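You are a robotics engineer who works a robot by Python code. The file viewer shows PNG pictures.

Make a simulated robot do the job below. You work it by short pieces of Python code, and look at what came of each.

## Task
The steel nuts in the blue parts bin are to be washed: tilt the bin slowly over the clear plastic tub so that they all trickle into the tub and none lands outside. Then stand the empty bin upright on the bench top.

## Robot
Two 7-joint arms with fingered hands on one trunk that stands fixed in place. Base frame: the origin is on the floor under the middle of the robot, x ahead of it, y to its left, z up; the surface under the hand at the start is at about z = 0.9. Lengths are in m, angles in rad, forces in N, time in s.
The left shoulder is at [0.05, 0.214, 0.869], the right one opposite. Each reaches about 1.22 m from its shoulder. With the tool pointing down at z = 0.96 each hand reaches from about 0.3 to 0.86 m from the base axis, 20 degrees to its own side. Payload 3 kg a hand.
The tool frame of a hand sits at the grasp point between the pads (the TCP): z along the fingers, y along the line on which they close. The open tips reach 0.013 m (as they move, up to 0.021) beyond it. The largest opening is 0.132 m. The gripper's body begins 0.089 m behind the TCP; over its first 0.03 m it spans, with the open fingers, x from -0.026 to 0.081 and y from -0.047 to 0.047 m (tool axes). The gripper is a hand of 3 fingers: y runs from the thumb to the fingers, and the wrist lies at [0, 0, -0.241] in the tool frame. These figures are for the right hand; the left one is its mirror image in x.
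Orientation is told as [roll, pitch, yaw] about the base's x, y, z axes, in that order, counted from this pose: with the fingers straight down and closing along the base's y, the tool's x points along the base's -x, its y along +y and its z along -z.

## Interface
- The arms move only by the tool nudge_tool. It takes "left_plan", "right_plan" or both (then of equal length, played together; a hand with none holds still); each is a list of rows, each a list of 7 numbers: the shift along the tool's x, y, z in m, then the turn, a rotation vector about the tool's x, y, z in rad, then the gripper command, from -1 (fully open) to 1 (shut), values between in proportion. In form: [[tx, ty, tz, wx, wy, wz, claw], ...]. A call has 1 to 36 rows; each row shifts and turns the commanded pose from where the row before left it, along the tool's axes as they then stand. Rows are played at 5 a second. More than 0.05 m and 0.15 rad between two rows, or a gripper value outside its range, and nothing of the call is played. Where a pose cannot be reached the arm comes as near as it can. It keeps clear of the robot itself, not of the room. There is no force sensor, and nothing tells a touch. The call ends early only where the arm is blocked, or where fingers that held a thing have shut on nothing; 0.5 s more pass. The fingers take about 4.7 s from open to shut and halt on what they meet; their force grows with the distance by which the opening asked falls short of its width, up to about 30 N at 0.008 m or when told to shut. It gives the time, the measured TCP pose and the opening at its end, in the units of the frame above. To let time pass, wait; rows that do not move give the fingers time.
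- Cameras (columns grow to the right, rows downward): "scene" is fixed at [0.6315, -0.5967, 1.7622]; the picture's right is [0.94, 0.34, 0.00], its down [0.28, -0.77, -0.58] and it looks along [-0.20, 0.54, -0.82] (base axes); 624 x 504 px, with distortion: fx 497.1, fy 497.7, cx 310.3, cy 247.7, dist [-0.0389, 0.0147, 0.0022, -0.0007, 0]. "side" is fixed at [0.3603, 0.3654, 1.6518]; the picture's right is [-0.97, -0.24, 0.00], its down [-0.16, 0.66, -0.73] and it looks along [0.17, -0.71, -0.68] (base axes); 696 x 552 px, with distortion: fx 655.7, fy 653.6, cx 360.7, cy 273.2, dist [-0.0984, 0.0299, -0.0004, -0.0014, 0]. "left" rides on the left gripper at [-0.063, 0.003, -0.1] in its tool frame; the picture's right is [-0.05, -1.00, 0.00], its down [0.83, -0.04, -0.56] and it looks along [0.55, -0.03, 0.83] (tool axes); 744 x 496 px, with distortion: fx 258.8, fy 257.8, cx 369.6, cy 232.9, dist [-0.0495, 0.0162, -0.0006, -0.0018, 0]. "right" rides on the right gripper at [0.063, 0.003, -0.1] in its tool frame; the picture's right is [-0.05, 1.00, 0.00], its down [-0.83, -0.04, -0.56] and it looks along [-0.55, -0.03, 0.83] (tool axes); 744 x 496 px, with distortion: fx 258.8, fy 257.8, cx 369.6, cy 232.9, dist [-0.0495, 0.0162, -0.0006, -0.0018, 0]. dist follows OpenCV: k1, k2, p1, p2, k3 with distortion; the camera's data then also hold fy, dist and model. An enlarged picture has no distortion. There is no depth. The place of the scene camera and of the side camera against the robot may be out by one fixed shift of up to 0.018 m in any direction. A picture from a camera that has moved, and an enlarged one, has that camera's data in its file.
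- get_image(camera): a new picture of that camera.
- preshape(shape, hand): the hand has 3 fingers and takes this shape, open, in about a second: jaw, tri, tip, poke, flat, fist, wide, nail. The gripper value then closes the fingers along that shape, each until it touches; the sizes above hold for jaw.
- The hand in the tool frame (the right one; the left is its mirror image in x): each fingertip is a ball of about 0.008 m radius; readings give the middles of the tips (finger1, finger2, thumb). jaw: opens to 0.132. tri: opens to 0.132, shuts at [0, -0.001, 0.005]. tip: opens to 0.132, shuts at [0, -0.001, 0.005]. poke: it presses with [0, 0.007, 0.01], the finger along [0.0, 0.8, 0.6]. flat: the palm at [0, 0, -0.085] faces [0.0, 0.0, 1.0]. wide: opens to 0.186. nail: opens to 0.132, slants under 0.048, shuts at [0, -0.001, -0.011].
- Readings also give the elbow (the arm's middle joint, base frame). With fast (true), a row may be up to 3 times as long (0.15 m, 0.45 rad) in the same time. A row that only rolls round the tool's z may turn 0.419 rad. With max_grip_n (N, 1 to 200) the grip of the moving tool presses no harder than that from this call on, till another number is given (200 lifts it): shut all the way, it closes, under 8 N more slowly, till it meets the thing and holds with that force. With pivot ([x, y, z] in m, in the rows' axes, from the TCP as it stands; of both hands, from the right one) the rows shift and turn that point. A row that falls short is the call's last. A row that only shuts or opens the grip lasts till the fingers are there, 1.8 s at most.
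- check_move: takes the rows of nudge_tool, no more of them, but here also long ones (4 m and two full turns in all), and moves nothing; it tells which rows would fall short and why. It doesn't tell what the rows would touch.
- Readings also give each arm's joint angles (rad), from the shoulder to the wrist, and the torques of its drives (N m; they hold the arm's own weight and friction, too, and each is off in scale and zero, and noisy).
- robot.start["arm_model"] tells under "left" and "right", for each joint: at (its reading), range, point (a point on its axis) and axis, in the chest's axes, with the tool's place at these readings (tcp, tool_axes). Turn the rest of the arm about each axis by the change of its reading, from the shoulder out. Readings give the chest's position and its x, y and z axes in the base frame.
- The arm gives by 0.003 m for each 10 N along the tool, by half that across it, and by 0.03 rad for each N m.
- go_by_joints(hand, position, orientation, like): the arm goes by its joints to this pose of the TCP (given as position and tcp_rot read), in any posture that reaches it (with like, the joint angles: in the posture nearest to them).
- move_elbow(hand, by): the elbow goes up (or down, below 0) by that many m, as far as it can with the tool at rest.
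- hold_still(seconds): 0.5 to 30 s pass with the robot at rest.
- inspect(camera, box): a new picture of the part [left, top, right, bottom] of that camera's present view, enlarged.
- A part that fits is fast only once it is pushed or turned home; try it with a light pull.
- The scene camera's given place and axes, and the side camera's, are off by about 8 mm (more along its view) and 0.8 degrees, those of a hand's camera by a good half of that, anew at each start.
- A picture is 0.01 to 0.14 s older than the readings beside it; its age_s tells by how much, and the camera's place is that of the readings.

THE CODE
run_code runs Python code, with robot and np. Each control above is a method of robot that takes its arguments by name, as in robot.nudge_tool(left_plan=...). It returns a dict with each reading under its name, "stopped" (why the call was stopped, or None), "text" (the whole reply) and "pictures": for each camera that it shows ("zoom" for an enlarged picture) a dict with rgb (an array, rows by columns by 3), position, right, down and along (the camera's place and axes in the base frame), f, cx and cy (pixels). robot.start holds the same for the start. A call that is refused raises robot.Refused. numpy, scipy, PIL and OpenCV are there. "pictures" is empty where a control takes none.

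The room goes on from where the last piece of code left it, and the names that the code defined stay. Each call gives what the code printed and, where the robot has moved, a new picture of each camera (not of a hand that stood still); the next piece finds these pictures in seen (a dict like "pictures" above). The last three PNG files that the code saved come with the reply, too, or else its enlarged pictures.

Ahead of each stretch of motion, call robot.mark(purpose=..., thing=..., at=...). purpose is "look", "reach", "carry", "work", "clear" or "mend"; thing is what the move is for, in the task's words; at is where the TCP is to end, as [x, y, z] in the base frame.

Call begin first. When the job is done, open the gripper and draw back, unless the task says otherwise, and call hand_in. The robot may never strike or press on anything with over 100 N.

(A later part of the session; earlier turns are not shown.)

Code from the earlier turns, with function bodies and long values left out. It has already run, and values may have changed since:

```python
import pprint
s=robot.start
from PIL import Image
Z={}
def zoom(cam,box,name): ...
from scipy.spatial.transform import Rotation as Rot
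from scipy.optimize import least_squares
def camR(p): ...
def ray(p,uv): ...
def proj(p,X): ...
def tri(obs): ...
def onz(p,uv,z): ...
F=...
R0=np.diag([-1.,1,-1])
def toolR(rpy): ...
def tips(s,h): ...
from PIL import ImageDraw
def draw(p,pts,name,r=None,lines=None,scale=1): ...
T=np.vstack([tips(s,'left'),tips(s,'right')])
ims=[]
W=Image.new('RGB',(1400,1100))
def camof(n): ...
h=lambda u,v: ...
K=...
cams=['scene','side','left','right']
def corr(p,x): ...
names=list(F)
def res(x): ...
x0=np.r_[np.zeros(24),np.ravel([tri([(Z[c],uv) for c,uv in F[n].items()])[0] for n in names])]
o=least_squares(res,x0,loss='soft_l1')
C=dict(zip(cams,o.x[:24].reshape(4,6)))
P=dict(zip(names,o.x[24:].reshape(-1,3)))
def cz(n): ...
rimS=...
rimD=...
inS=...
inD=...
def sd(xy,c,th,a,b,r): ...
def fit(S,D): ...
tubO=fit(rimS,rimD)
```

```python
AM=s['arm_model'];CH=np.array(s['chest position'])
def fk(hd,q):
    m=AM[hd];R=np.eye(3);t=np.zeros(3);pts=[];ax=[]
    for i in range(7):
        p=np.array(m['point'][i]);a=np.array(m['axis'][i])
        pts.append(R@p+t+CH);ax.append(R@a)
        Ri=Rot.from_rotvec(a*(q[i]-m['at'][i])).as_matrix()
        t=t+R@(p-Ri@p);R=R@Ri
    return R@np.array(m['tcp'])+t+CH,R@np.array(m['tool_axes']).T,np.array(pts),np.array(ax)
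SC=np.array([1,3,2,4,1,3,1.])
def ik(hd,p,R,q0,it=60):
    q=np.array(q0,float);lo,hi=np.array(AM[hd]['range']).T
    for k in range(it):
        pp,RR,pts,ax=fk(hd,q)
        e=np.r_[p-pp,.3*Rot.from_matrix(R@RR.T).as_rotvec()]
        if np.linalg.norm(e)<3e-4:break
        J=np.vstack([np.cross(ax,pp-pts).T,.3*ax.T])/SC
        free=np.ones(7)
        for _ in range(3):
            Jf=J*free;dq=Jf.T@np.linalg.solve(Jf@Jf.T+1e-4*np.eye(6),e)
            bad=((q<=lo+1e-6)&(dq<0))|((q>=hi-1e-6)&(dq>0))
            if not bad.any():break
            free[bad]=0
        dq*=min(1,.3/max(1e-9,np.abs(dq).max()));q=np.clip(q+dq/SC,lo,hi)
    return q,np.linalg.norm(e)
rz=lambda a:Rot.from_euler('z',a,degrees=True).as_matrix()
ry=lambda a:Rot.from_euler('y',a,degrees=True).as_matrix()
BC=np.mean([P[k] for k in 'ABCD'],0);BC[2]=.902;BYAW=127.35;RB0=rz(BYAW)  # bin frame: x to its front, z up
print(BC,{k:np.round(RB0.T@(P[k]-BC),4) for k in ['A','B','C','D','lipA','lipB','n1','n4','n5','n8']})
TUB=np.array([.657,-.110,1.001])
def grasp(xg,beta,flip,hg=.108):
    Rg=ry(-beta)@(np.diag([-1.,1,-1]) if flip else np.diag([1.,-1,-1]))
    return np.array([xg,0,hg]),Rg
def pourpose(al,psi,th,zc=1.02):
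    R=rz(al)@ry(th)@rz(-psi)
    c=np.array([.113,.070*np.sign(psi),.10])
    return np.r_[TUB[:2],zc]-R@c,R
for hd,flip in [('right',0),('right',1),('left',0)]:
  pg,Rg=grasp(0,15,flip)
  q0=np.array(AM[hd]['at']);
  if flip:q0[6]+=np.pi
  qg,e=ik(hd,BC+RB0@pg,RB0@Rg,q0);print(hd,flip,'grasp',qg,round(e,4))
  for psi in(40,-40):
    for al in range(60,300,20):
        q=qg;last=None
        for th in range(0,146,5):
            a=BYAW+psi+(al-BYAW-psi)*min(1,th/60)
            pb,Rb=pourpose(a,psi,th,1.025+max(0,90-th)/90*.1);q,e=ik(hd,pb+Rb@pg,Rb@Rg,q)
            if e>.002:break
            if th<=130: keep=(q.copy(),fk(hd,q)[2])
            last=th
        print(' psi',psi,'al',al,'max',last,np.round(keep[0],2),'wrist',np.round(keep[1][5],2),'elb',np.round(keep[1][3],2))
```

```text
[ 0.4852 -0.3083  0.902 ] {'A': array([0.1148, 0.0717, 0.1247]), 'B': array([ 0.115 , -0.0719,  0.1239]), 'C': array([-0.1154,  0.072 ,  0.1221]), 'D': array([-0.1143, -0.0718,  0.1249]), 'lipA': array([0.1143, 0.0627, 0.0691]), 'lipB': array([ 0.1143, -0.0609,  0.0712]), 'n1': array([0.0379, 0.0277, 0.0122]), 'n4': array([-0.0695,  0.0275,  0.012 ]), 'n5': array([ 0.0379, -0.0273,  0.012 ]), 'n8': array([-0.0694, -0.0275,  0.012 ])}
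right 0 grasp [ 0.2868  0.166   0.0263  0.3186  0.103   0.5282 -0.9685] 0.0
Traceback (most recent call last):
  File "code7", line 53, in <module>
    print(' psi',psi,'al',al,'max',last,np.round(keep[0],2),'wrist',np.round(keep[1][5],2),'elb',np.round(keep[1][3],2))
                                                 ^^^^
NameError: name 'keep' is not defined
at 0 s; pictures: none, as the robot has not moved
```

```python
import time;t0=time.time()
for hd,flip in [('right',0),('right',1),('left',0)]:
  pg,Rg=grasp(0,15,flip)
  q0=np.array(AM[hd]['at']);
  if flip:q0[6]+=np.pi
  qg,e=ik(hd,BC+RB0@pg,RB0@Rg,q0);print(hd,flip,'grasp',qg,round(e,4))
  for psi in(40,-40):
    for al in range(60,300,25):
        q=qg;ok='';keep=None
        for th in range(0,141,10):
            a=BYAW+psi+(al-BYAW-psi)*min(1,th/60)
            pb,Rb=pourpose(a,psi,th,1.025+max(0,90-th)/90*.1);q,e=ik(hd,pb+Rb@pg,Rb@Rg,q,it=25)
            ok+='x' if e>.002 else '.'
            if th==130: keep=(q.copy(),fk(hd,q)[2])
        print(' psi',psi,'al',al,ok,np.round(keep[0],2),'wrist',np.round(keep[1][5],2),'elb',np.round(keep[1][3],2))
print(time.time()-t0)
```

```text
right 0 grasp [ 0.2868  0.166   0.0263  0.3186  0.103   0.5282 -0.9685] 0.0
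 psi 40 al 60 xxx..xxxxxxxxxx [-1.38  0.52  0.36  0.07 -1.73  0.68  0.4 ] wrist [0.53 0.13 0.94] elb [0.29 0.09 0.99]
 psi 40 al 85 xxx...xxxxxxxxx [-1.13  0.56  0.19 -0.01 -1.89  0.68  0.3 ] wrist [0.53 0.15 0.96] elb [0.3  0.08 0.94]
 psi 40 al 110 xxx..........xx [-0.42  0.36 -0.43  0.3  -1.23  0.68  1.24] wrist [0.48 0.14 1.  ] elb [0.28 0.1  1.14]
 psi 40 al 135 xxx............ [-0.41  0.32 -0.63  0.44 -1.03  0.53  1.79] wrist [0.4  0.06 1.01] elb [0.19 0.11 1.14]
 psi 40 al 160 xxxx........... [ 0.    0.19 -0.63  0.5   1.22 -0.39 -0.68] wrist [ 0.35 -0.06  1.01] elb [0.28 0.02 1.23]
 psi 40 al 185 xxxx........... [-0.04  0.31 -0.12  0.51  0.02 -0.64 -0.83] wrist [ 0.36 -0.2   1.01] elb [ 0.44 -0.15  1.24]
 psi 40 al 210 xxxx.....xxxxxx [ 0.    0.23  0.63  0.32  0.82  0.49 -3.  ] wrist [ 0.52 -0.42  1.12] elb [ 0.29 -0.46  1.21]
 psi 40 al 235 xxxxx......xxxx [-0.22  0.34  0.63  0.22  1.19  0.68 -3.  ] wrist [ 0.59 -0.42  1.02] elb [ 0.36 -0.4   1.12]
 psi 40 al 260 xxxxxxxx.....xx [ 0.46  0.53  0.01  0.02  2.05  0.68 -2.4 ] wrist [ 0.65 -0.41  1.01] elb [ 0.4  -0.4   0.97]
 psi 40 al 285 xxxxxxxxxxxxxxx [ 0.91  0.51 -0.29  0.08  1.81  0.68 -2.43] wrist [ 0.63 -0.39  0.96] elb [ 0.38 -0.42  1.  ]
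 psi -40 al 60 xxxxxxxxxxxxxxx [-0.56  0.39 -0.09  0.28 -1.26  0.68 -0.29] wrist [0.57 0.04 0.97] elb [0.38 0.04 1.14]
 psi -40 al 85 xxxxxxxxxxxxxxx [-1.23  0.5   0.3   0.09 -1.88  0.68 -0.76] wrist [0.56 0.12 0.97] elb [0.32 0.08 1.01]
 psi -40 al 110 xxxxxxxxxxxxxxx [-1.01  0.53  0.12  0.03 -1.96  0.68 -0.77] wrist [0.55 0.16 0.99] elb [0.31 0.09 0.97]
 psi -40 al 135 xxxxxx.......xx [-0.45  0.36 -0.41  0.31 -1.26  0.68  0.1 ] wrist [0.48 0.14 1.01] elb [0.28 0.1  1.15]
 psi -40 al 160 xxxxx.......... [-0.93  0.33 -0.02  0.54 -1.64  0.68  0.98] wrist [0.4  0.05 1.01] elb [0.29 0.11 1.23]
 psi -40 al 185 xxxxx.....xxxxx [-2.46 -0.42  0.63 -0.29 -2.46 -0.48 -2.24] wrist [ 0.37 -0.12  1.05] elb [ 0.35 -0.14  1.3 ]
 psi -40 al 210 xxxxx.......... [-0.44  0.22  0.59  0.51 -0.94 -0.46 -2.66] wrist [ 0.37 -0.21  1.01] elb [ 0.38 -0.33  1.23]
 psi -40 al 235 xxxx...xxx..... [-0.32  0.19  0.63  0.47 -1.55 -0.37 -2.07] wrist [ 0.44 -0.32  1.01] elb [ 0.34 -0.38  1.23]
 psi -40 al 260 xxxx..xxxxxx... [-0.55  0.26  0.63  0.27 -1.87 -0.52 -1.23] wrist [ 0.55 -0.4   1.01] elb [ 0.39 -0.29  1.18]
 psi -40 al 285 xxxx.xxxxxxxxxx [ 0.13  0.55  0.26 -0.07  2.2   0.68 -3.  ] wrist [ 0.61 -0.43  1.06] elb [ 0.39 -0.39  0.95]
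right 1 grasp [0.2868 0.1659 0.0263 0.3186 0.1029 0.5282 2.1731] 0.0
 psi 40 al 60 xxxxxxxxxxxxxxx [-0.62  0.56 -0.05 -0.03 -2.28  0.68  3.  ] wrist [0.58 0.1  1.02] elb [0.35 0.03 0.94]
 psi 40 al 85 xxx..xxxxxxxxxx [-0.66  0.55 -0.12 -0.06 -2.2   0.68  3.  ] wrist [0.52 0.16 1.05] elb [0.32 0.06 0.94]
 psi 40 al 110 xxx.......xxxxx [-0.94  0.61  0.01 -0.22 -2.07  0.52  3.  ] wrist [0.45 0.12 1.05] elb [0.27 0.07 0.88]
 psi 40 al 135 xxx..xxxxxx.... [ 0.01  0.2  -0.63  0.42  1.77 -0.4   1.75] wrist [0.4  0.06 1.01] elb [0.28 0.02 1.22]
 psi 40 al 160 xxxx........... [ 0.    0.19 -0.63  0.5   1.22 -0.39  2.46] wrist [ 0.35 -0.06  1.01] elb [0.28 0.02 1.23]
 psi 40 al 185 xxxx........... [-0.04  0.31 -0.12  0.51  0.02 -0.64  2.31] wrist [ 0.36 -0.2   1.01] elb [ 0.44 -0.15  1.24]
 psi 40 al 210 xxxx........... [ 0.1   0.35  0.63  0.55  1.2   0.48 -1.17] wrist [ 0.43 -0.31  1.01] elb [ 0.28 -0.49  1.11]
 psi 40 al 235 xxxxx.........x [-0.08  0.32  0.63  0.33  1.03  0.61 -0.22] wrist [ 0.53 -0.39  1.01] elb [ 0.33 -0.44  1.14]
 psi 40 al 260 xxxxxxxx.....xx [0.46 0.53 0.01 0.02 2.05 0.68 0.75] wrist [ 0.65 -0.41  1.01] elb [ 0.4  -0.4   0.97]
 psi 40 al 285 xxxxxxxxxxxxxxx [ 0.83  0.5  -0.25  0.09  1.88  0.68  0.69] wrist [ 0.64 -0.38  0.98] elb [ 0.39 -0.41  1.01]
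 psi -40 al 60 xxxxxxxxxxxxxxx [-1.24  0.51  0.35  0.08 -1.72  0.68  2.24] wrist [0.57 0.07 0.95] elb [0.32 0.06 0.99]
 psi -40 al 85 xxxxxxxxxxxxxxx [-1.28  0.58  0.29 -0.01 -1.76  0.68  2.1 ] wrist [0.53 0.13 0.94] elb [0.28 0.07 0.92]
 psi -40 al 110 xxxxxxxxxxxxxxx [-1.03  0.53  0.13  0.03 -1.96  0.68  2.37] wrist [0.55 0.16 0.99] elb [0.31 0.09 0.97]
 psi -40 al 135 xxxxxx.......xx [-0.15  0.33 -0.63  0.24 -1.13  0.68  3.  ] wrist [0.48 0.14 1.02] elb [0.27 0.06 1.12]
 psi -40 al 160 xxxxx.....xxxxx [-1.44  0.26  0.63  0.34 -2.86  0.68  3.  ] wrist [0.51 0.13 1.06] elb [0.33 0.   1.18]
 psi -40 al 185 xxxxx.....xxxxx [-2.46 -0.42  0.63 -0.29 -2.46 -0.48  0.9 ] wrist [ 0.37 -0.12  1.05] elb [ 0.35 -0.14  1.3 ]
 psi -40 al 210 xxxxx.......... [-0.44  0.22  0.59  0.51 -0.94 -0.46  0.48] wrist [ 0.37 -0.21  1.01] elb [ 0.38 -0.33  1.23]
 psi -40 al 235 xxxx........... [ 0.1   0.34  0.63  0.52  1.15  0.48 -2.22] wrist [ 0.44 -0.32  1.01] elb [ 0.28 -0.49  1.12]
 psi -40 al 260 xxxx..........x [-0.11  0.32  0.63  0.31  1.04  0.64 -1.32] wrist [ 0.55 -0.4   1.01] elb [ 0.33 -0.43  1.13]
 psi -40 al 285 xxxx......xxxxx [ 0.79  0.5  -0.2   0.08  1.96  0.68 -0.61] wrist [ 0.64 -0.41  1.  ] elb [ 0.39 -0.42  1.01]
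left 0 grasp [-1.0668  0.3277  0.1226  0.0953 -0.1545  0.6807  1.4906] 0.1166
 psi 40 al 60 xxxx....xxxxxxx [ 0.05  0.54  0.05  0.03  1.96  0.68 -0.5 ] wrist [0.71 0.19 1.  ] elb [0.48 0.27 0.99]
 psi 40 al 85 xxxx..........x [-0.6   0.36  0.63  0.25  1.28  0.64 -1.25] wrist [0.62 0.19 1.01] elb [0.42 0.28 1.12]
 psi 40 al 110 xxxxx..xxxxxxxx [-0.35  0.65  0.35 -0.3   1.94  0.33  0.14] wrist [0.55 0.16 1.05] elb [0.4  0.28 0.88]
 psi 40 al 135 xxxxx.......... [-0.94  0.22  0.62  0.42 -0.88 -0.42  0.6 ] wrist [0.4  0.06 1.01] elb [0.4  0.17 1.23]
 psi 40 al 160 xxxxx....xxxxxx [-0.16  0.65 -0.63 -0.24 -2.03  0.28  1.98] wrist [ 0.38 -0.14  1.07] elb [ 0.2  -0.07  0.92]
 psi 40 al 185 xxxxxx.......xx [-1.14  0.65 -0.01 -0.28 -1.87  0.39  1.91] wrist [ 0.36 -0.2   1.03] elb [ 0.2  -0.12  0.86]
 psi 40 al 210 xxxxxxxx....... [-0.78  0.56 -0.22 -0.02 -2.13  0.63  2.4 ] wrist [ 0.43 -0.31  1.01] elb [ 0.25 -0.14  0.95]
 psi 40 al 235 xxxxxxxxxxxxxxx [-1.25  0.54  0.09  0.02 -1.87  0.68  2.36] wrist [ 0.44 -0.31  0.98] elb [ 0.23 -0.17  0.97]
 psi 40 al 260 xxxxxxxxxxxxxxx [-1.2   0.54  0.11  0.02 -1.89  0.68  2.2 ] wrist [ 0.48 -0.27  0.98] elb [ 0.26 -0.15  0.97]
 psi 40 al 285 xxxxxxxxxxxxxxx [-1.43  0.57  0.31 -0.01 -1.68  0.68  2.09] wrist [ 0.49 -0.21  0.96] elb [ 0.26 -0.13  0.95]
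 psi -40 al 60 xxxxxxxxxxxxxxx [ 0.34  0.49 -0.17  0.1   1.85  0.68  0.61] wrist [0.7  0.16 0.99] elb [0.48 0.27 1.04]
 psi -40 al 85 xxxxxxxxxxxxxxx [-0.05  0.49  0.11  0.12  1.93  0.68  0.45] wrist [0.72 0.18 1.01] elb [0.49 0.26 1.05]
 psi -40 al 110 xxxxxx......... [-0.25  0.64  0.26 -0.18  2.22  0.47  0.95] wrist [0.61 0.19 1.01] elb [0.41 0.27 0.87]
 psi -40 al 135 xxxxxx....xxxxx [ 0.99  0.65 -0.63 -0.3   0.94  0.39  1.49] wrist [0.52 0.16 1.1 ] elb [0.37 0.23 0.92]
 psi -40 al 160 xxxxx...xxxxxxx [ 0.76  0.65 -0.63 -0.3   0.6   0.26  1.41] wrist [0.53 0.06 1.08] elb [0.37 0.16 0.92]
 psi -40 al 185 xxxxx.xxxxxxxxx [-0.22  0.65 -0.63 -0.3  -1.87  0.29  2.82] wrist [ 0.37 -0.13  1.08] elb [ 0.18 -0.08  0.92]
 psi -40 al 210 xxxxx.xxxxxx... [-0.    0.28 -0.63  0.24  1.68 -0.47  1.31] wrist [ 0.37 -0.21  1.01] elb [ 0.31 -0.04  1.18]
 psi -40 al 235 xxxx..xxxxxxxxx [-0.99  0.6  -0.11 -0.21 -2.1   0.52  3.  ] wrist [ 0.37 -0.24  1.08] elb [ 0.22 -0.15  0.91]
 psi -40 al 260 xxxx.xxxxxxxxxx [-0.73  0.56 -0.25 -0.05 -2.2   0.68  3.  ] wrist [ 0.42 -0.3   1.05] elb [ 0.26 -0.14  0.96]
 psi -40 al 285 xxxxxxxxxxxxxxx [-1.06  0.55  0.04 -0.   -2.21  0.68  3.  ] wrist [ 0.48 -0.28  1.03] elb [ 0.28 -0.15  0.97]
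3.8625872135162354
at 0 s; pictures: none, as the robot has not moved
```

```python
def rows(poses,p0,R0_,g):
    out=[];p,R=np.array(p0),R0_
    for i,(pn,Rn) in enumerate(poses):
        out.append([float(v) for v in np.r_[R.T@(pn-p),Rot.from_matrix(R.T@Rn).as_rotvec(),g[i] if np.ndim(g) else g]]);p,R=pn,Rn
    return out
def onplane(p,uv,n,X):
    o,d=ray(p,uv);return o+d*((X-o)@n)/(d@n)
for uv in [(322,112),(257,208),(202,281),(155,345)]:
    print('rib top',RB0.T@(onplane(cz('r_bin'),uv,RB0[:,1],BC+RB0@[0,.073,0])-BC))
pl,Rl=np.array(s['left_position']),toolR(s['left_tcp_rot'])
X,e=tri([(cz('scene'),(371,61)),(cz('side'),(276,190))]);print('left cam box',Rl.T@(X-pl),e)
p0,Rs=np.array(s['right_position']),toolR(s['right_tcp_rot'])
for flip,al in[(0,170),(0,180),(1,210),(1,220),(1,230)]:
    pg,Rg=grasp(0,15,flip);psi=40
    pG,RG=BC+RB0@pg,RB0@Rg
    ps=[]
    if flip: ps+=[(p0+(pG+[0,0,.1]-p0)*k/3,rz(-212*k/3)@Rs) for k in(1,2)]
    ps+=[(pG+[0,0,.1],RG),(pG,RG),(pG+[0,0,.13],RG)]
    pb,Rb=pourpose(al,psi,70,1.06);p70=pb+Rb@pg
    for th in range(10,146,10):
        u=min(1,th/70);a=BYAW+psi+(al-BYAW-psi)*u
        pb,Rb=pourpose(a,psi,th,np.interp(th,[70,90,120],[1.06,1.025,1.01]))
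        ps.append((pb+Rb@pg if th>=70 else (pG+[0,0,.13])*(1-u)+p70*u,Rb@Rg))
    r=robot.check_move(right_plan=rows(ps,p0,Rs,-1));print(flip,al,len(ps),r['text'])
print({k:v for k,v in r.items() if k!='pictures'})
```

```text
rib top [0.0772 0.073  0.1092]
rib top [0.0173 0.073  0.1109]
rib top [-0.0402  0.073   0.1032]
rib top [-0.0997  0.073   0.0974]
left cam box [-0.071   0.0049 -0.1202] [np.float64(0.6), np.float64(0.6)]
0 170 17 right hand would fall short: row 12, 13, 14, 15, 16, 17 (row 12: joint 4 at its end (1 is at the shoulder); short by 0.004 m and 0.017 rad; no clear posture reaches the last pose from here; it does with the tool turned by [0.087, -0.227, -0.105] rad about the base axes)
right fingertips at the last pose, as now bent (base frame): [[0.532, -0.042, 1.113], [0.52, -0.055, 1.129], [0.578, -0.174, 1.059]]
0 180 17 right hand would fall short: row 12, 13, 14, 15, 16, 17 (row 12: joint 4 at its end (1 is at the shoulder); short by 0.005 m and 0.035 rad; no clear posture reaches the last pose from here; it does with the tool turned by [-0.209, -0.332, 0.349] rad about the base axes)
right fingertips at the last pose, as now bent (base frame): [[0.522, -0.065, 1.113], [0.513, -0.08, 1.129], [0.59, -0.186, 1.059]]
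1 210 19 right hand would fall short: row 16, 17, 18, 19 (row 16: joint 4 at its end (1 is at the shoulder); short by 0.004 m and 0.035 rad; another posture of the arm reaches the last pose)
right fingertips at the last pose, as now bent (base frame): [[0.637, -0.217, 1.069], [0.637, -0.2, 1.052], [0.516, -0.147, 1.121]]
1 220 19 every row is in reach
right fingertips at the last pose, as now bent (base frame): [[0.655, -0.219, 1.068], [0.653, -0.202, 1.052], [0.524, -0.171, 1.121]]
1 230 19 every row is in reach
right fingertips at the last pose, as now bent (base frame): [[0.674, -0.218, 1.069], [0.669, -0.201, 1.052], [0.536, -0.193, 1.121]]
{'stopped': None, 'text': 'every row is in reach\nright fingertips at the last pose, as now bent (base frame): [[0.674, -0.218, 1.069], [0.669, -0.201, 1.052], [0.536, -0.193, 1.121]]', 'every row is in reach': '', 'right fingertips at the last pose, as now bent (base frame)': [[0.674, -0.218, 1.069], [0.669, -0.201, 1.052], [0.536, -0.193, 1.121]]}
at 0 s; pictures: scene, side
```

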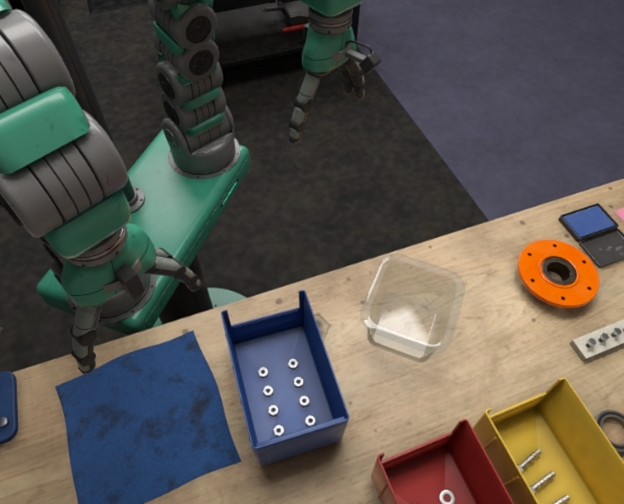

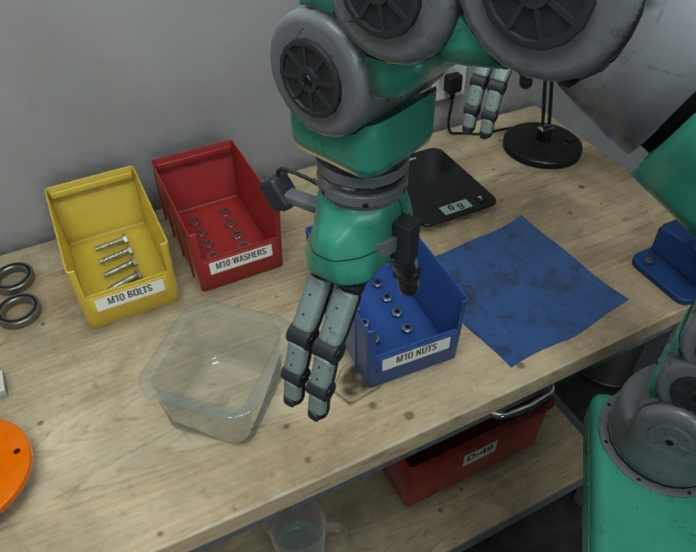

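```python
def ease(n,a=.2,b=None):
    b=a if b is None else b
    t=(np.arange(n)+.5)/n;v=np.minimum(1,np.minimum(t/max(a,1e-9),(1-t)/max(b,1e-9)));return np.cumsum(v)/v.sum()
def cur(r): return np.array(r['right_position']),toolR(r['right_tcp_rot'])
def show(r): print({k:v for k,v in r.items() if k.startswith('right') or k in('stopped','clock')})
pg,Rg=grasp(0.0,15,1,hg=.108);pG,RG=BC+RB0@pg,RB0@Rg
pA=pG+[0,0,.05]
robot.mark(purpose='reach',thing='blue parts bin',at=[float(v) for v in pG])
r=robot.preshape(shape='wide',hand='right');show(r)
p0,Rs=cur(r)
dR=Rot.from_matrix((rz(-212.3)@Rs).T@RG).as_rotvec()
ps=[]
for u in ease(30,.15):
    p=p0+(pA-p0)*np.array([1-(1-u)**1.5]*2+[u**1.3])
    ps.append((p,rz(-212.3*u)@Rs@Rot.from_rotvec(dR*u).as_matrix()))
pl_=rows(ps,p0,Rs,-1);print(np.linalg.norm(np.array(pl_)[:,3:6],axis=1).max())
c=robot.check_move(right_plan=pl_);print(c['text'])
if 'every row' in c['text']:
    r=robot.nudge_tool(right_plan=pl_);show(r);print(pA)
```

```text
{'stopped': None, 'clock': 0.9, 'right_position': [0.3527, -0.3996, 1.2487], 'right_tcp_rot': [0.001, 0.001, -0.355], 'right_gripper_width': 0.1836, 'right_shape': 'wide', 'right_fingertips': [[0.0116, 0.1003, -0.0108], [-0.012, 0.0998, -0.011], [0.0003, -0.101, -0.015]], 'right_joint angles': [0.375, -0.019, 0.082, 0.307, -0.178, 0.654, -1.651], 'right_joint torques': [1.08, -8.47, -1.66, -4.27, 0.23, 0.03, 0.05], 'right_elbow': [0.1274, -0.294, 1.5171]}
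0.14536677782650723
every row is in reach
right fingertips at the last pose, as now bent (base frame): [[0.414, -0.382, 1.067], [0.4, -0.363, 1.074], [0.567, -0.251, 1.074]]
{'stopped': None, 'clock': 7.3, 'right_position': [0.4844, -0.3075, 1.061], 'right_tcp_rot': [-0.002, -0.262, 2.221], 'right_gripper_width': 0.1835, 'right_shape': 'wide', 'right_fingertips': [[0.0116, 0.1003, -0.0108], [-0.012, 0.0998, -0.011], [-0.0002, -0.1028, -0.0164]], 'right_joint angles': [0.785, 0.065, -0.353, 0.332, 0.768, 0.606, 1.871], 'right_joint torques': [1.36, -13.08, 7.24, -2.8, 0.43, 0.24, 0.02], 'right_elbow': [0.3324, -0.2319, 1.4118], "right joints allow a turn about the tool's z of": [1.222, -5.585]}
[ 0.4852 -0.3083  1.06  ]
at 7 s; pictures: scene, right, side
```

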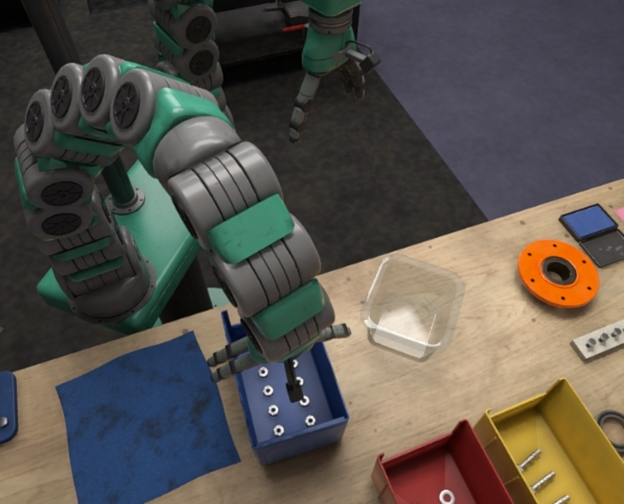

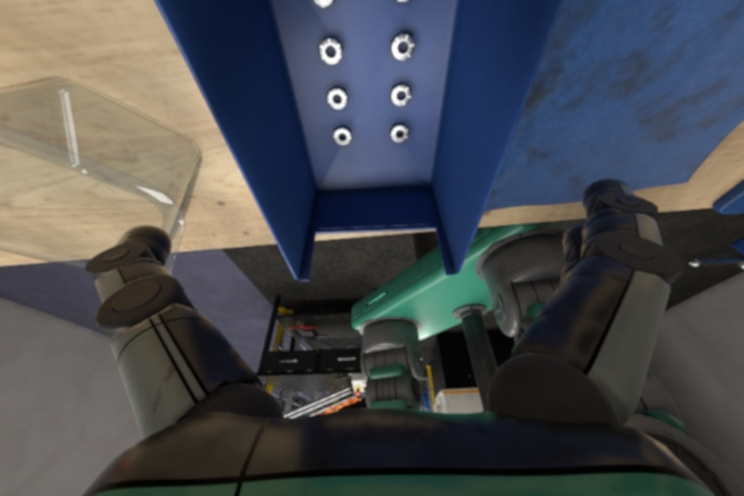

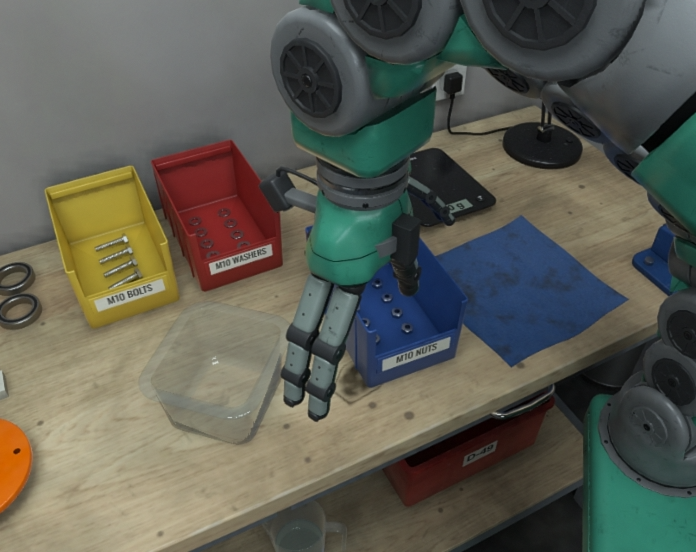

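```python
rA=r;Z['r_A']=seen['right']
T2=tips(r,'right')
def binlines(pb,Rb):
    top=[[.115,.072,.124],[-.115,.072,.124],[-.115,-.072,.124],[.115,-.072,.124],[.115,-.062,.124],[.114,-.062,.07],[.114,.062,.07],[.115,.062,.124],[.115,.072,.124]]
    bot=[[.11,.066,.003],[-.11,.066,.003],[-.11,-.066,.003],[.11,-.066,.003],[.11,.066,.003]]
    return [np.vstack([np.linspace(a,b,12) for a,b in zip(L[:-1],L[1:])])@Rb.T+pb for L in(top,bot)]
def rim(x):
    cx,cy,z,th,a,b,rr=x;o=[]
    for t in np.linspace(0.01,2*np.pi+.01,65): o.append([np.sign(np.cos(t))*(a-rr)+rr*np.cos(t),np.sign(np.sin(t))*(b-rr)+rr*np.sin(t),0])
    o=np.array(o);o=np.vstack([np.linspace(a,b,max(2,int(np.linalg.norm(a-b)/.004))) for a,b in zip(o[:-1],o[1:])])
    return o@rz(np.degrees(th)).T+[cx,cy,z]
draw(cz('r_A'),[P['n%d'%i] for i in range(1,9)]+list(T2),'a',r=.008,lines=binlines(BC,RB0)+[rim(tubO)],scale=2)
zoom('scene',[195,290,365,400],'s_A');draw(cz('s_A'),T2,'b',r=.008,scale=2)
zoom('side',[385,150,485,240],'d_A');draw(cz('d_A'),T2,'c',r=.008)
```

```text
s_A (503, 624, 3) {'position': array([ 0.6315, -0.5967,  1.7622]), 'right': array([0.9398, 0.3418, 0.    ]), 'down': array([ 0.2792, -0.7678, -0.5767]), 'along': array([-0.1971,  0.542 , -0.817 ]), 'f': 1818.0, 'cx': 423.1, 'cy': -104.8, 'age_s': 0.032}
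d_A (549, 696, 3) {'position': array([0.3603, 0.3654, 1.6518]), 'right': array([-0.9719, -0.2353,  0.    ]), 'down': array([-0.1601,  0.6611, -0.733 ]), 'along': array([ 0.1725, -0.7124, -0.6802]), 'f': 3950.4, 'cx': -102.7, 'cy': 749.8, 'age_s': 0.016}
at 7 s; pictures: b.png, d_A.png, c.png
```

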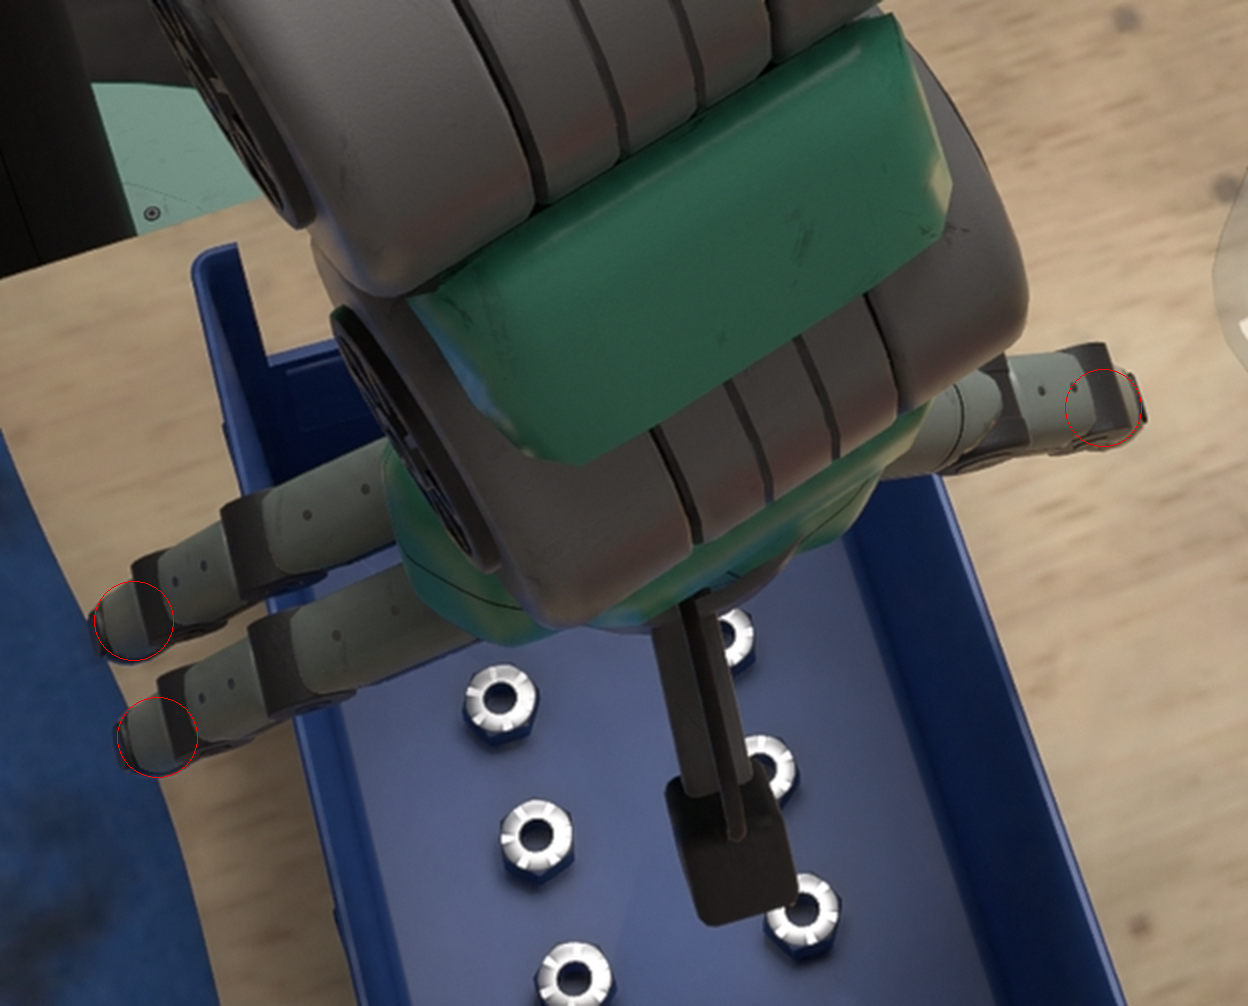

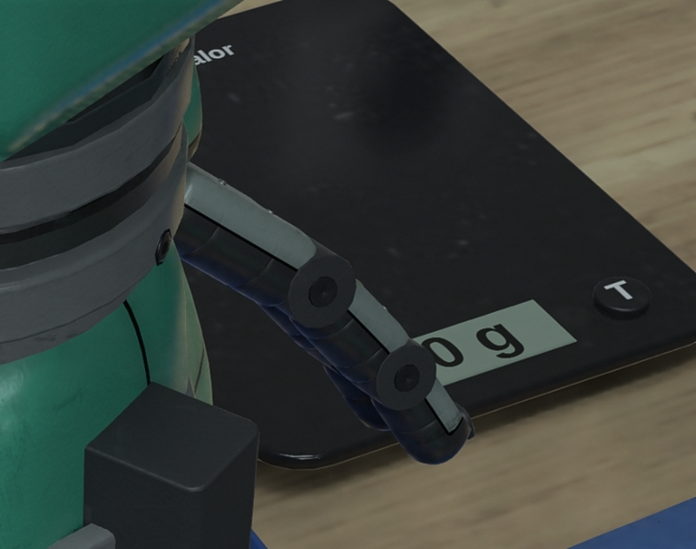

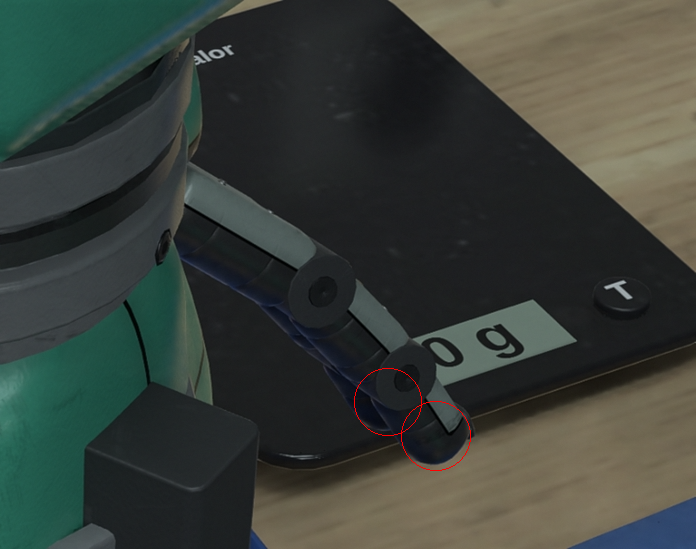

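```python
pc,Rc=cur(rA)
for n,uv,x in [('pip',(323,292),-.0215),('dip',(407,378),-.0205),('tip',(435,432),-.012),('prox',(187,205),-.02)]:
    print('wide',n,Rc.T@(onplane(cz('d_A'),uv,Rc[:,0],pc+Rc[:,0]*x)-pc))
pc0,Rc0=cur(s)
for n,uv,x in [('pip',h(1160,472),.0215),('dip',h(1104,379),.0205),('tpip',h(385,549),.0105)]:
    print('jaw',n,Rc0.T@(onplane(Z['right'],uv,Rc0[:,0],pc0+Rc0[:,0]*x)-pc0))
for n,uv,x in [('pip',(638,252),.0215),('dip',(635,202),.0205),('tpip',(137,298),.0105),('tdip',(112,257),.0095)]:
    print('wide',n,Rc.T@(onplane(Z['r_A'],uv,Rc[:,0],pc+Rc[:,0]*x)-pc))
draw(cz('r_A'),[P['n%d'%i] for i in range(1,9)]+list(T2),'a',r=.008,lines=binlines(BC,RB0)+[rim(tubO)],scale=2)
draw(Z['r_A'],[P['n%d'%i] for i in range(1,9)]+list(T2),'a0',r=.008,lines=binlines(BC,RB0)+[rim(tubO)],scale=2)
```

```text
wide pip [-0.0215  0.0674 -0.0589]
wide dip [-0.0205  0.0882 -0.032 ]
wide tip [-0.012   0.0995 -0.0122]
wide prox [-0.02    0.0362 -0.0868]
jaw pip [ 0.0215  0.0564 -0.0452]
jaw dip [ 0.0205  0.0673 -0.0143]
jaw tpip [ 0.0105 -0.0555 -0.042 ]
wide pip [ 0.0215  0.0698 -0.0504]
wide dip [ 0.0205  0.0939 -0.0223]
wide tpip [ 0.0105 -0.0688 -0.0494]
wide tdip [ 0.0095 -0.0966 -0.0272]
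at 7 s; pictures: a.png, a0.png
```

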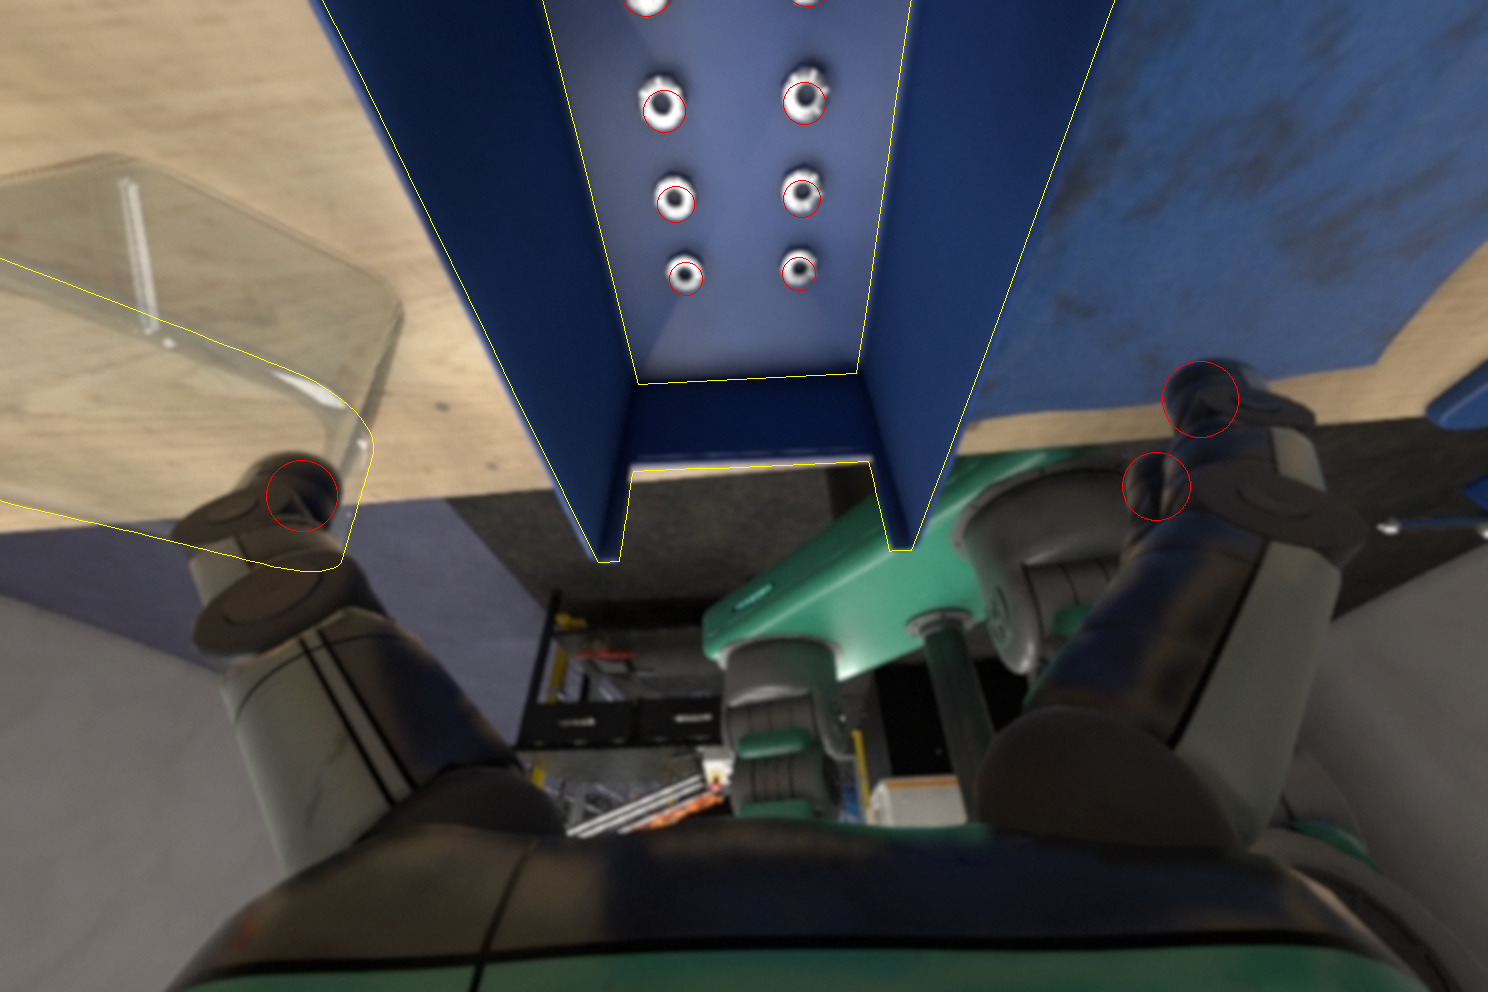

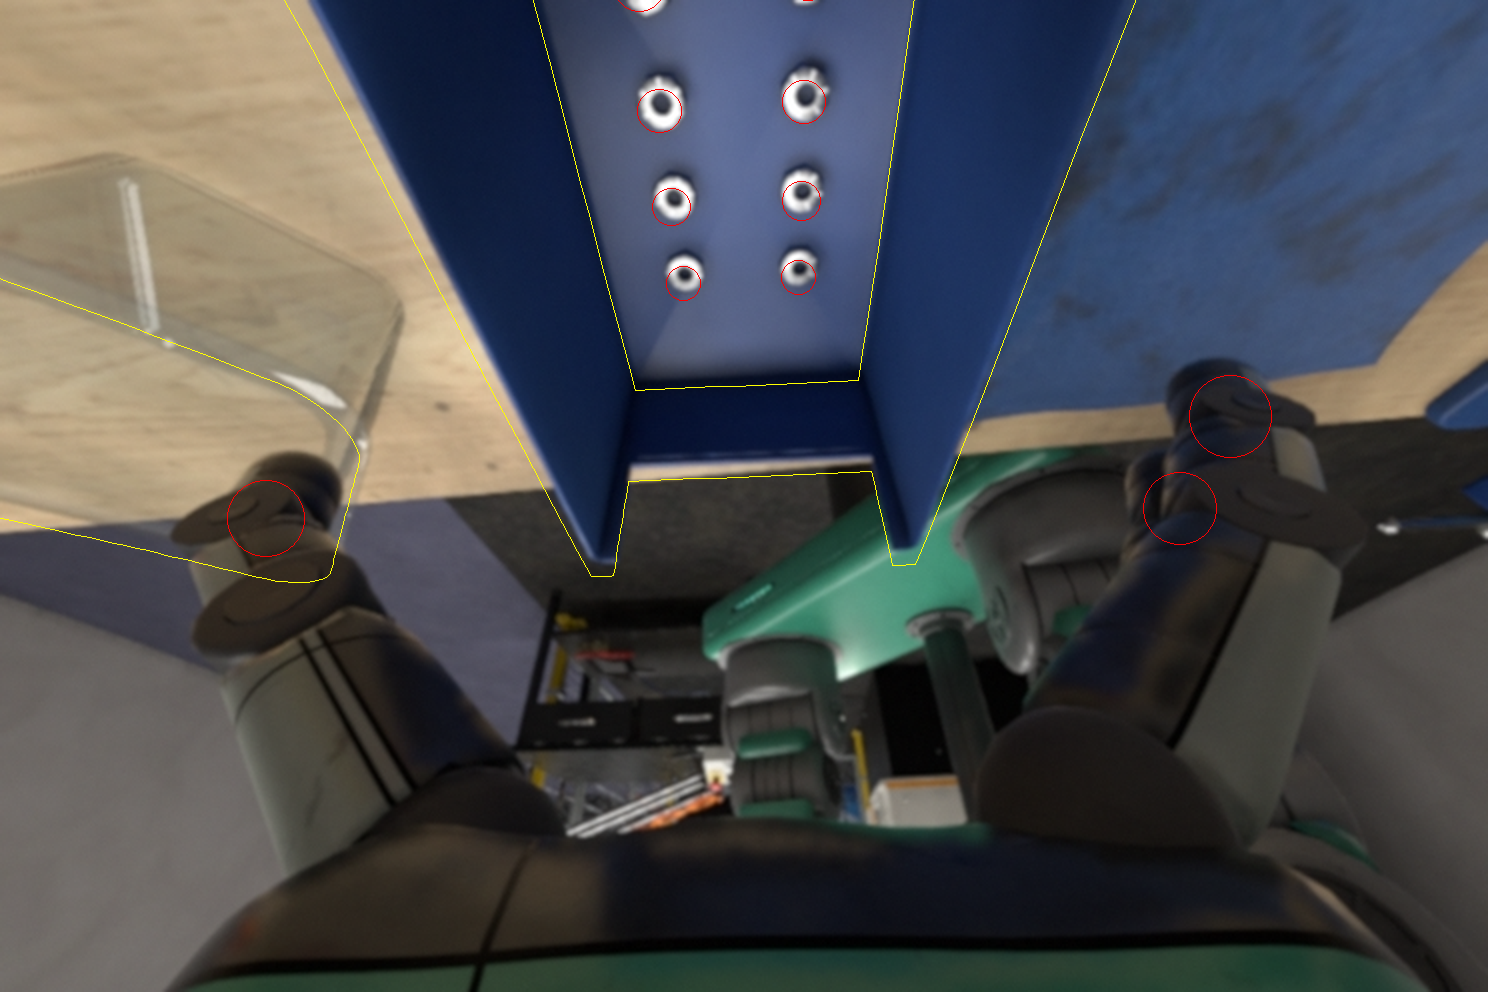

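```python
rx=lambda a:Rot.from_euler('x',a,degrees=True).as_matrix()
def pinch(xg,beta,delta,hg=.056):
    # delta>0: wrist leans outward (-y of the bin)
    return np.array([xg,-.0695,hg]),rx(delta)@ry(-beta)@np.diag([-1.,1,-1])
p0,Rs=cur(rA)
for psi in(35,45):
  for al in(210,220,230,240):
    pg,Rg=pinch(-.035,15,8)
    pG,RG=BC+RB0@pg,RB0@Rg
    ps=[(pG,RG),(pG+[0,0,.14],RB0@pinch(-.035,15,17)[1])]
    pb,Rb=pourpose(al,psi,70,1.07);p70=pb+Rb@pg
    for th in range(10,146,10):
        u=min(1,th/70);a=BYAW+psi+(al-BYAW-psi)*u
        Rg=pinch(-.035,15,np.interp(th,[90,110],[17,-13]))[1]
        pb,Rb=pourpose(a,psi,th,np.interp(th,[70,90,120],[1.07,1.04,1.02]))
        ps.append((pb+Rb@pg if th>=70 else (pG+[0,0,.14])*(1-u)+p70*u,Rb@Rg))
    c=robot.check_move(right_plan=rows(ps,p0,Rs,-1));print(psi,al,len(ps),c['text'].split('\n')[0])
    q=rA['right_joint angles']
    for p,R in ps[:-1]: q,e=ik('right',p,R,q)
    print('    at130',np.round(q,2),round(e,4),np.round(fk('right',q)[2][[3,5]],2).tolist())
```

```text
35 210 16 right hand would fall short: row 2, 3 (row 2: joint 6 at its end (1 is at the shoulder); short by 0.027 m and 0.035 rad; another posture of the arm reaches the last pose)
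    at130 [-0.34  0.12  0.63  0.49 -1.58 -0.35  2.08] 0.0 [[0.32, -0.38, 1.28], [0.44, -0.29, 1.07]]
35 220 16 right hand would fall short: row 2, 3 (row 2: joint 6 at its end (1 is at the shoulder); short by 0.027 m and 0.035 rad; another posture of the arm reaches the last pose)
    at130 [ 0.04  0.27  0.63  0.46  0.99  0.52 -0.78] 0.0 [[0.29, -0.47, 1.17], [0.47, -0.33, 1.07]]
35 230 16 right hand would fall short: row 2, 3 (row 2: joint 6 at its end (1 is at the shoulder); short by 0.027 m and 0.035 rad; another posture of the arm reaches the last pose)
    at130 [-0.03  0.26  0.63  0.38  0.95  0.59 -0.45] 0.0 [[0.31, -0.45, 1.18], [0.51, -0.36, 1.07]]
35 240 16 right hand would fall short: row 2, 3 (row 2: joint 6 at its end (1 is at the shoulder); short by 0.027 m and 0.035 rad; another posture of the arm reaches the last pose)
    at130 [-0.13  0.27  0.63  0.3   1.    0.68 -0.17] 0.0 [[0.33, -0.43, 1.17], [0.56, -0.38, 1.07]]
45 210 16 right hand would fall short: row 2, 3, 12 (row 2: joint 6 at its end (1 is at the shoulder); short by 0.027 m and 0.035 rad; another posture of the arm reaches the last pose)
    at130 [ 0.05  0.28  0.63  0.49  1.1   0.51 -0.84] 0.0 [[0.29, -0.48, 1.16], [0.46, -0.32, 1.06]]
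45 220 16 right hand would fall short: row 2, 3 (row 2: joint 6 at its end (1 is at the shoulder); short by 0.027 m and 0.035 rad; another posture of the arm reaches the last pose)
    at130 [-0.    0.27  0.63  0.41  1.04  0.57 -0.48] 0.0 [[0.3, -0.46, 1.17], [0.5, -0.35, 1.06]]
45 230 16 right hand would fall short: row 2, 3 (row 2: joint 6 at its end (1 is at the shoulder); short by 0.027 m and 0.035 rad; another posture of the arm reaches the last pose)
    at130 [-0.1   0.28  0.63  0.33  1.06  0.64 -0.17] 0.0 [[0.33, -0.44, 1.17], [0.55, -0.38, 1.06]]
45 240 16 right hand would fall short: row 2, 3, 16 (row 2: joint 6 at its end (1 is at the shoulder); short by 0.027 m and 0.035 rad; no clear posture reaches the last pose from here; it does with the tool turned by [0.105, 0.175, -0.175] rad about the base axes)
    at130 [-0.16  0.3   0.63  0.29  1.11  0.68  0.05] 0.0416 [[0.34, -0.42, 1.15], [0.57, -0.39, 1.04]]
at 7 s; pictures: scene, side
```

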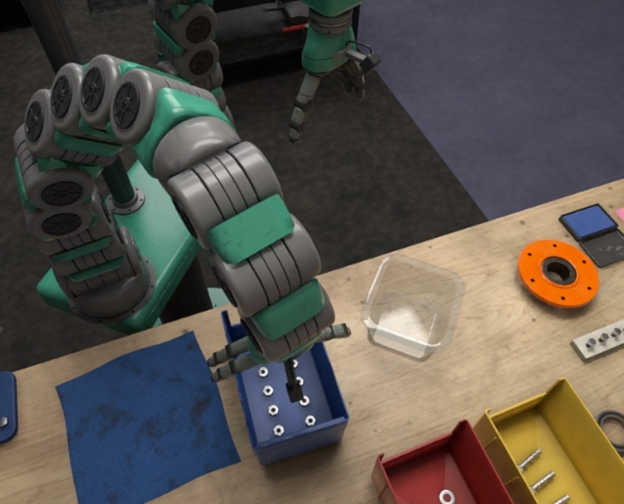

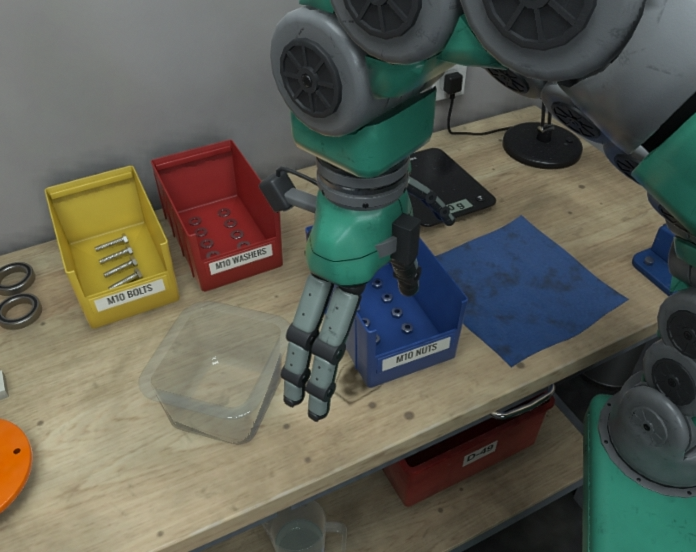

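```python
for uv in [(253,300),(257,433)]:
    print('rib B',RB0.T@(onplane(cz('d_bin'),uv,RB0[:,1],BC+RB0@[0,-.073,0])-BC))
print(RB0.T@(onz(cz('d_bin'),(257,435),.903)-BC),RB0.T@(onz(cz('d_bin'),(290,485),.903)-BC),RB0.T@(onz(cz('d_bin'),(525,404),.903)-BC))
for uv in [(279,92),(231,171),(189,234),(152,293)]:
    print('rib A foot',RB0.T@(onz(cz('r_bin'),uv,.904)-BC))
```

```text
rib B [ 0.0735 -0.073   0.106 ]
rib B [ 0.0779 -0.073   0.0081]
[ 0.0739 -0.0713  0.001 ] [ 0.1108 -0.0688  0.001 ] [0.1127 0.0696 0.001 ]
rib A foot [0.0769 0.0709 0.002 ]
rib A foot [0.0161 0.0692 0.002 ]
rib A foot [-0.0407  0.0704  0.002 ]
rib A foot [-0.0999  0.0698  0.002 ]
at 7 s; pictures: none, as the robot has not moved
```

```python
from scipy.interpolate import CubicSpline, PchipInterpolator
def slerp(Ra,Rb,u): return Ra@Rot.from_rotvec(Rot.from_matrix(Ra.T@Rb).as_rotvec()*u).as_matrix()
def bez(Pts,u):
    Pts=np.array(Pts,float)
    while len(Pts)>1: Pts=Pts[:-1]*(1-u)+Pts[1:]*u
    return Pts[0]
XG,BETA=-.025,12
pg,Rg=pinch(XG,BETA,8,hg=.054);pg[1]=-.070
pG,RG=BC+RB0@pg,RB0@Rg
p0,Rs=cur(rA)
n=24;U=ease(n,.25,.3)
ps=[(bez([p0,np.r_[pG[:2],1.07],np.r_[pG[:2],1.06],np.r_[pG[:2],1.03],pG],u),slerp(Rs,RG,min(1,u*1.6))) for u in U]
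g=np.minimum(.55,-1+np.arange(1,n+1)*.085)
for (p,R),gg in list(zip(ps,g))[::2]: print(np.round(RB0.T@(p-BC),3),round((1-gg)/2*.186,3))
pl_=rows(ps,p0,Rs,g)
c=robot.check_move(right_plan=pl_);print(c['text'])
if 'every row' in c['text']:
    robot.mark(purpose='reach',thing='blue parts bin',at=[float(v) for v in pG])
    r=robot.nudge_tool(right_plan=pl_);show(r);print(pG,Rot.from_matrix(RG.T@cur(r)[1]).as_rotvec())
```

```text
[ 0.001 -0.001  0.159] 0.178
[-0.003 -0.011  0.16 ] 0.162
[-0.009 -0.028  0.162] 0.146
[-0.016 -0.045  0.161] 0.131
[-0.02  -0.057  0.157] 0.115
[-0.023 -0.064  0.15 ] 0.099
[-0.024 -0.068  0.139] 0.083
[-0.025 -0.069  0.123] 0.067
[-0.025 -0.07   0.102] 0.052
[-0.025 -0.07   0.081] 0.042
[-0.025 -0.07   0.064] 0.042
[-0.025 -0.07   0.055] 0.042
every row is in reach
right fingertips at the last pose, as now bent (base frame): [[0.487, -0.358, 0.977], [0.473, -0.339, 0.982], [0.64, -0.227, 0.956]]
{'stopped': None, 'clock': 12.3, 'right_position': [0.5557, -0.2873, 0.9549], 'right_tcp_rot': [0.138, -0.205, 2.198], 'right_gripper_width': 0.0418, 'right_shape': 'wide', 'right_fingertips': [[0.0126, 0.029, 0.0046], [-0.0114, 0.029, 0.0045], [0.0002, -0.0306, 0.0039]], 'right_joint angles': [0.775, 0.14, -0.471, 0.278, 0.826, 0.564, 2.094], 'right_joint torques': [1.09, -14.46, 9.35, -3.16, 0.21, 0.34, 0.02], 'right_elbow': [0.4095, -0.2182, 1.3257], "right joints allow a turn about the tool's z of": [0.873, -5.236]}
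[ 0.556  -0.2857  0.956 ] [ 0.0037  0.003  -0.0044]
at 12 s; pictures: scene, right, side
```

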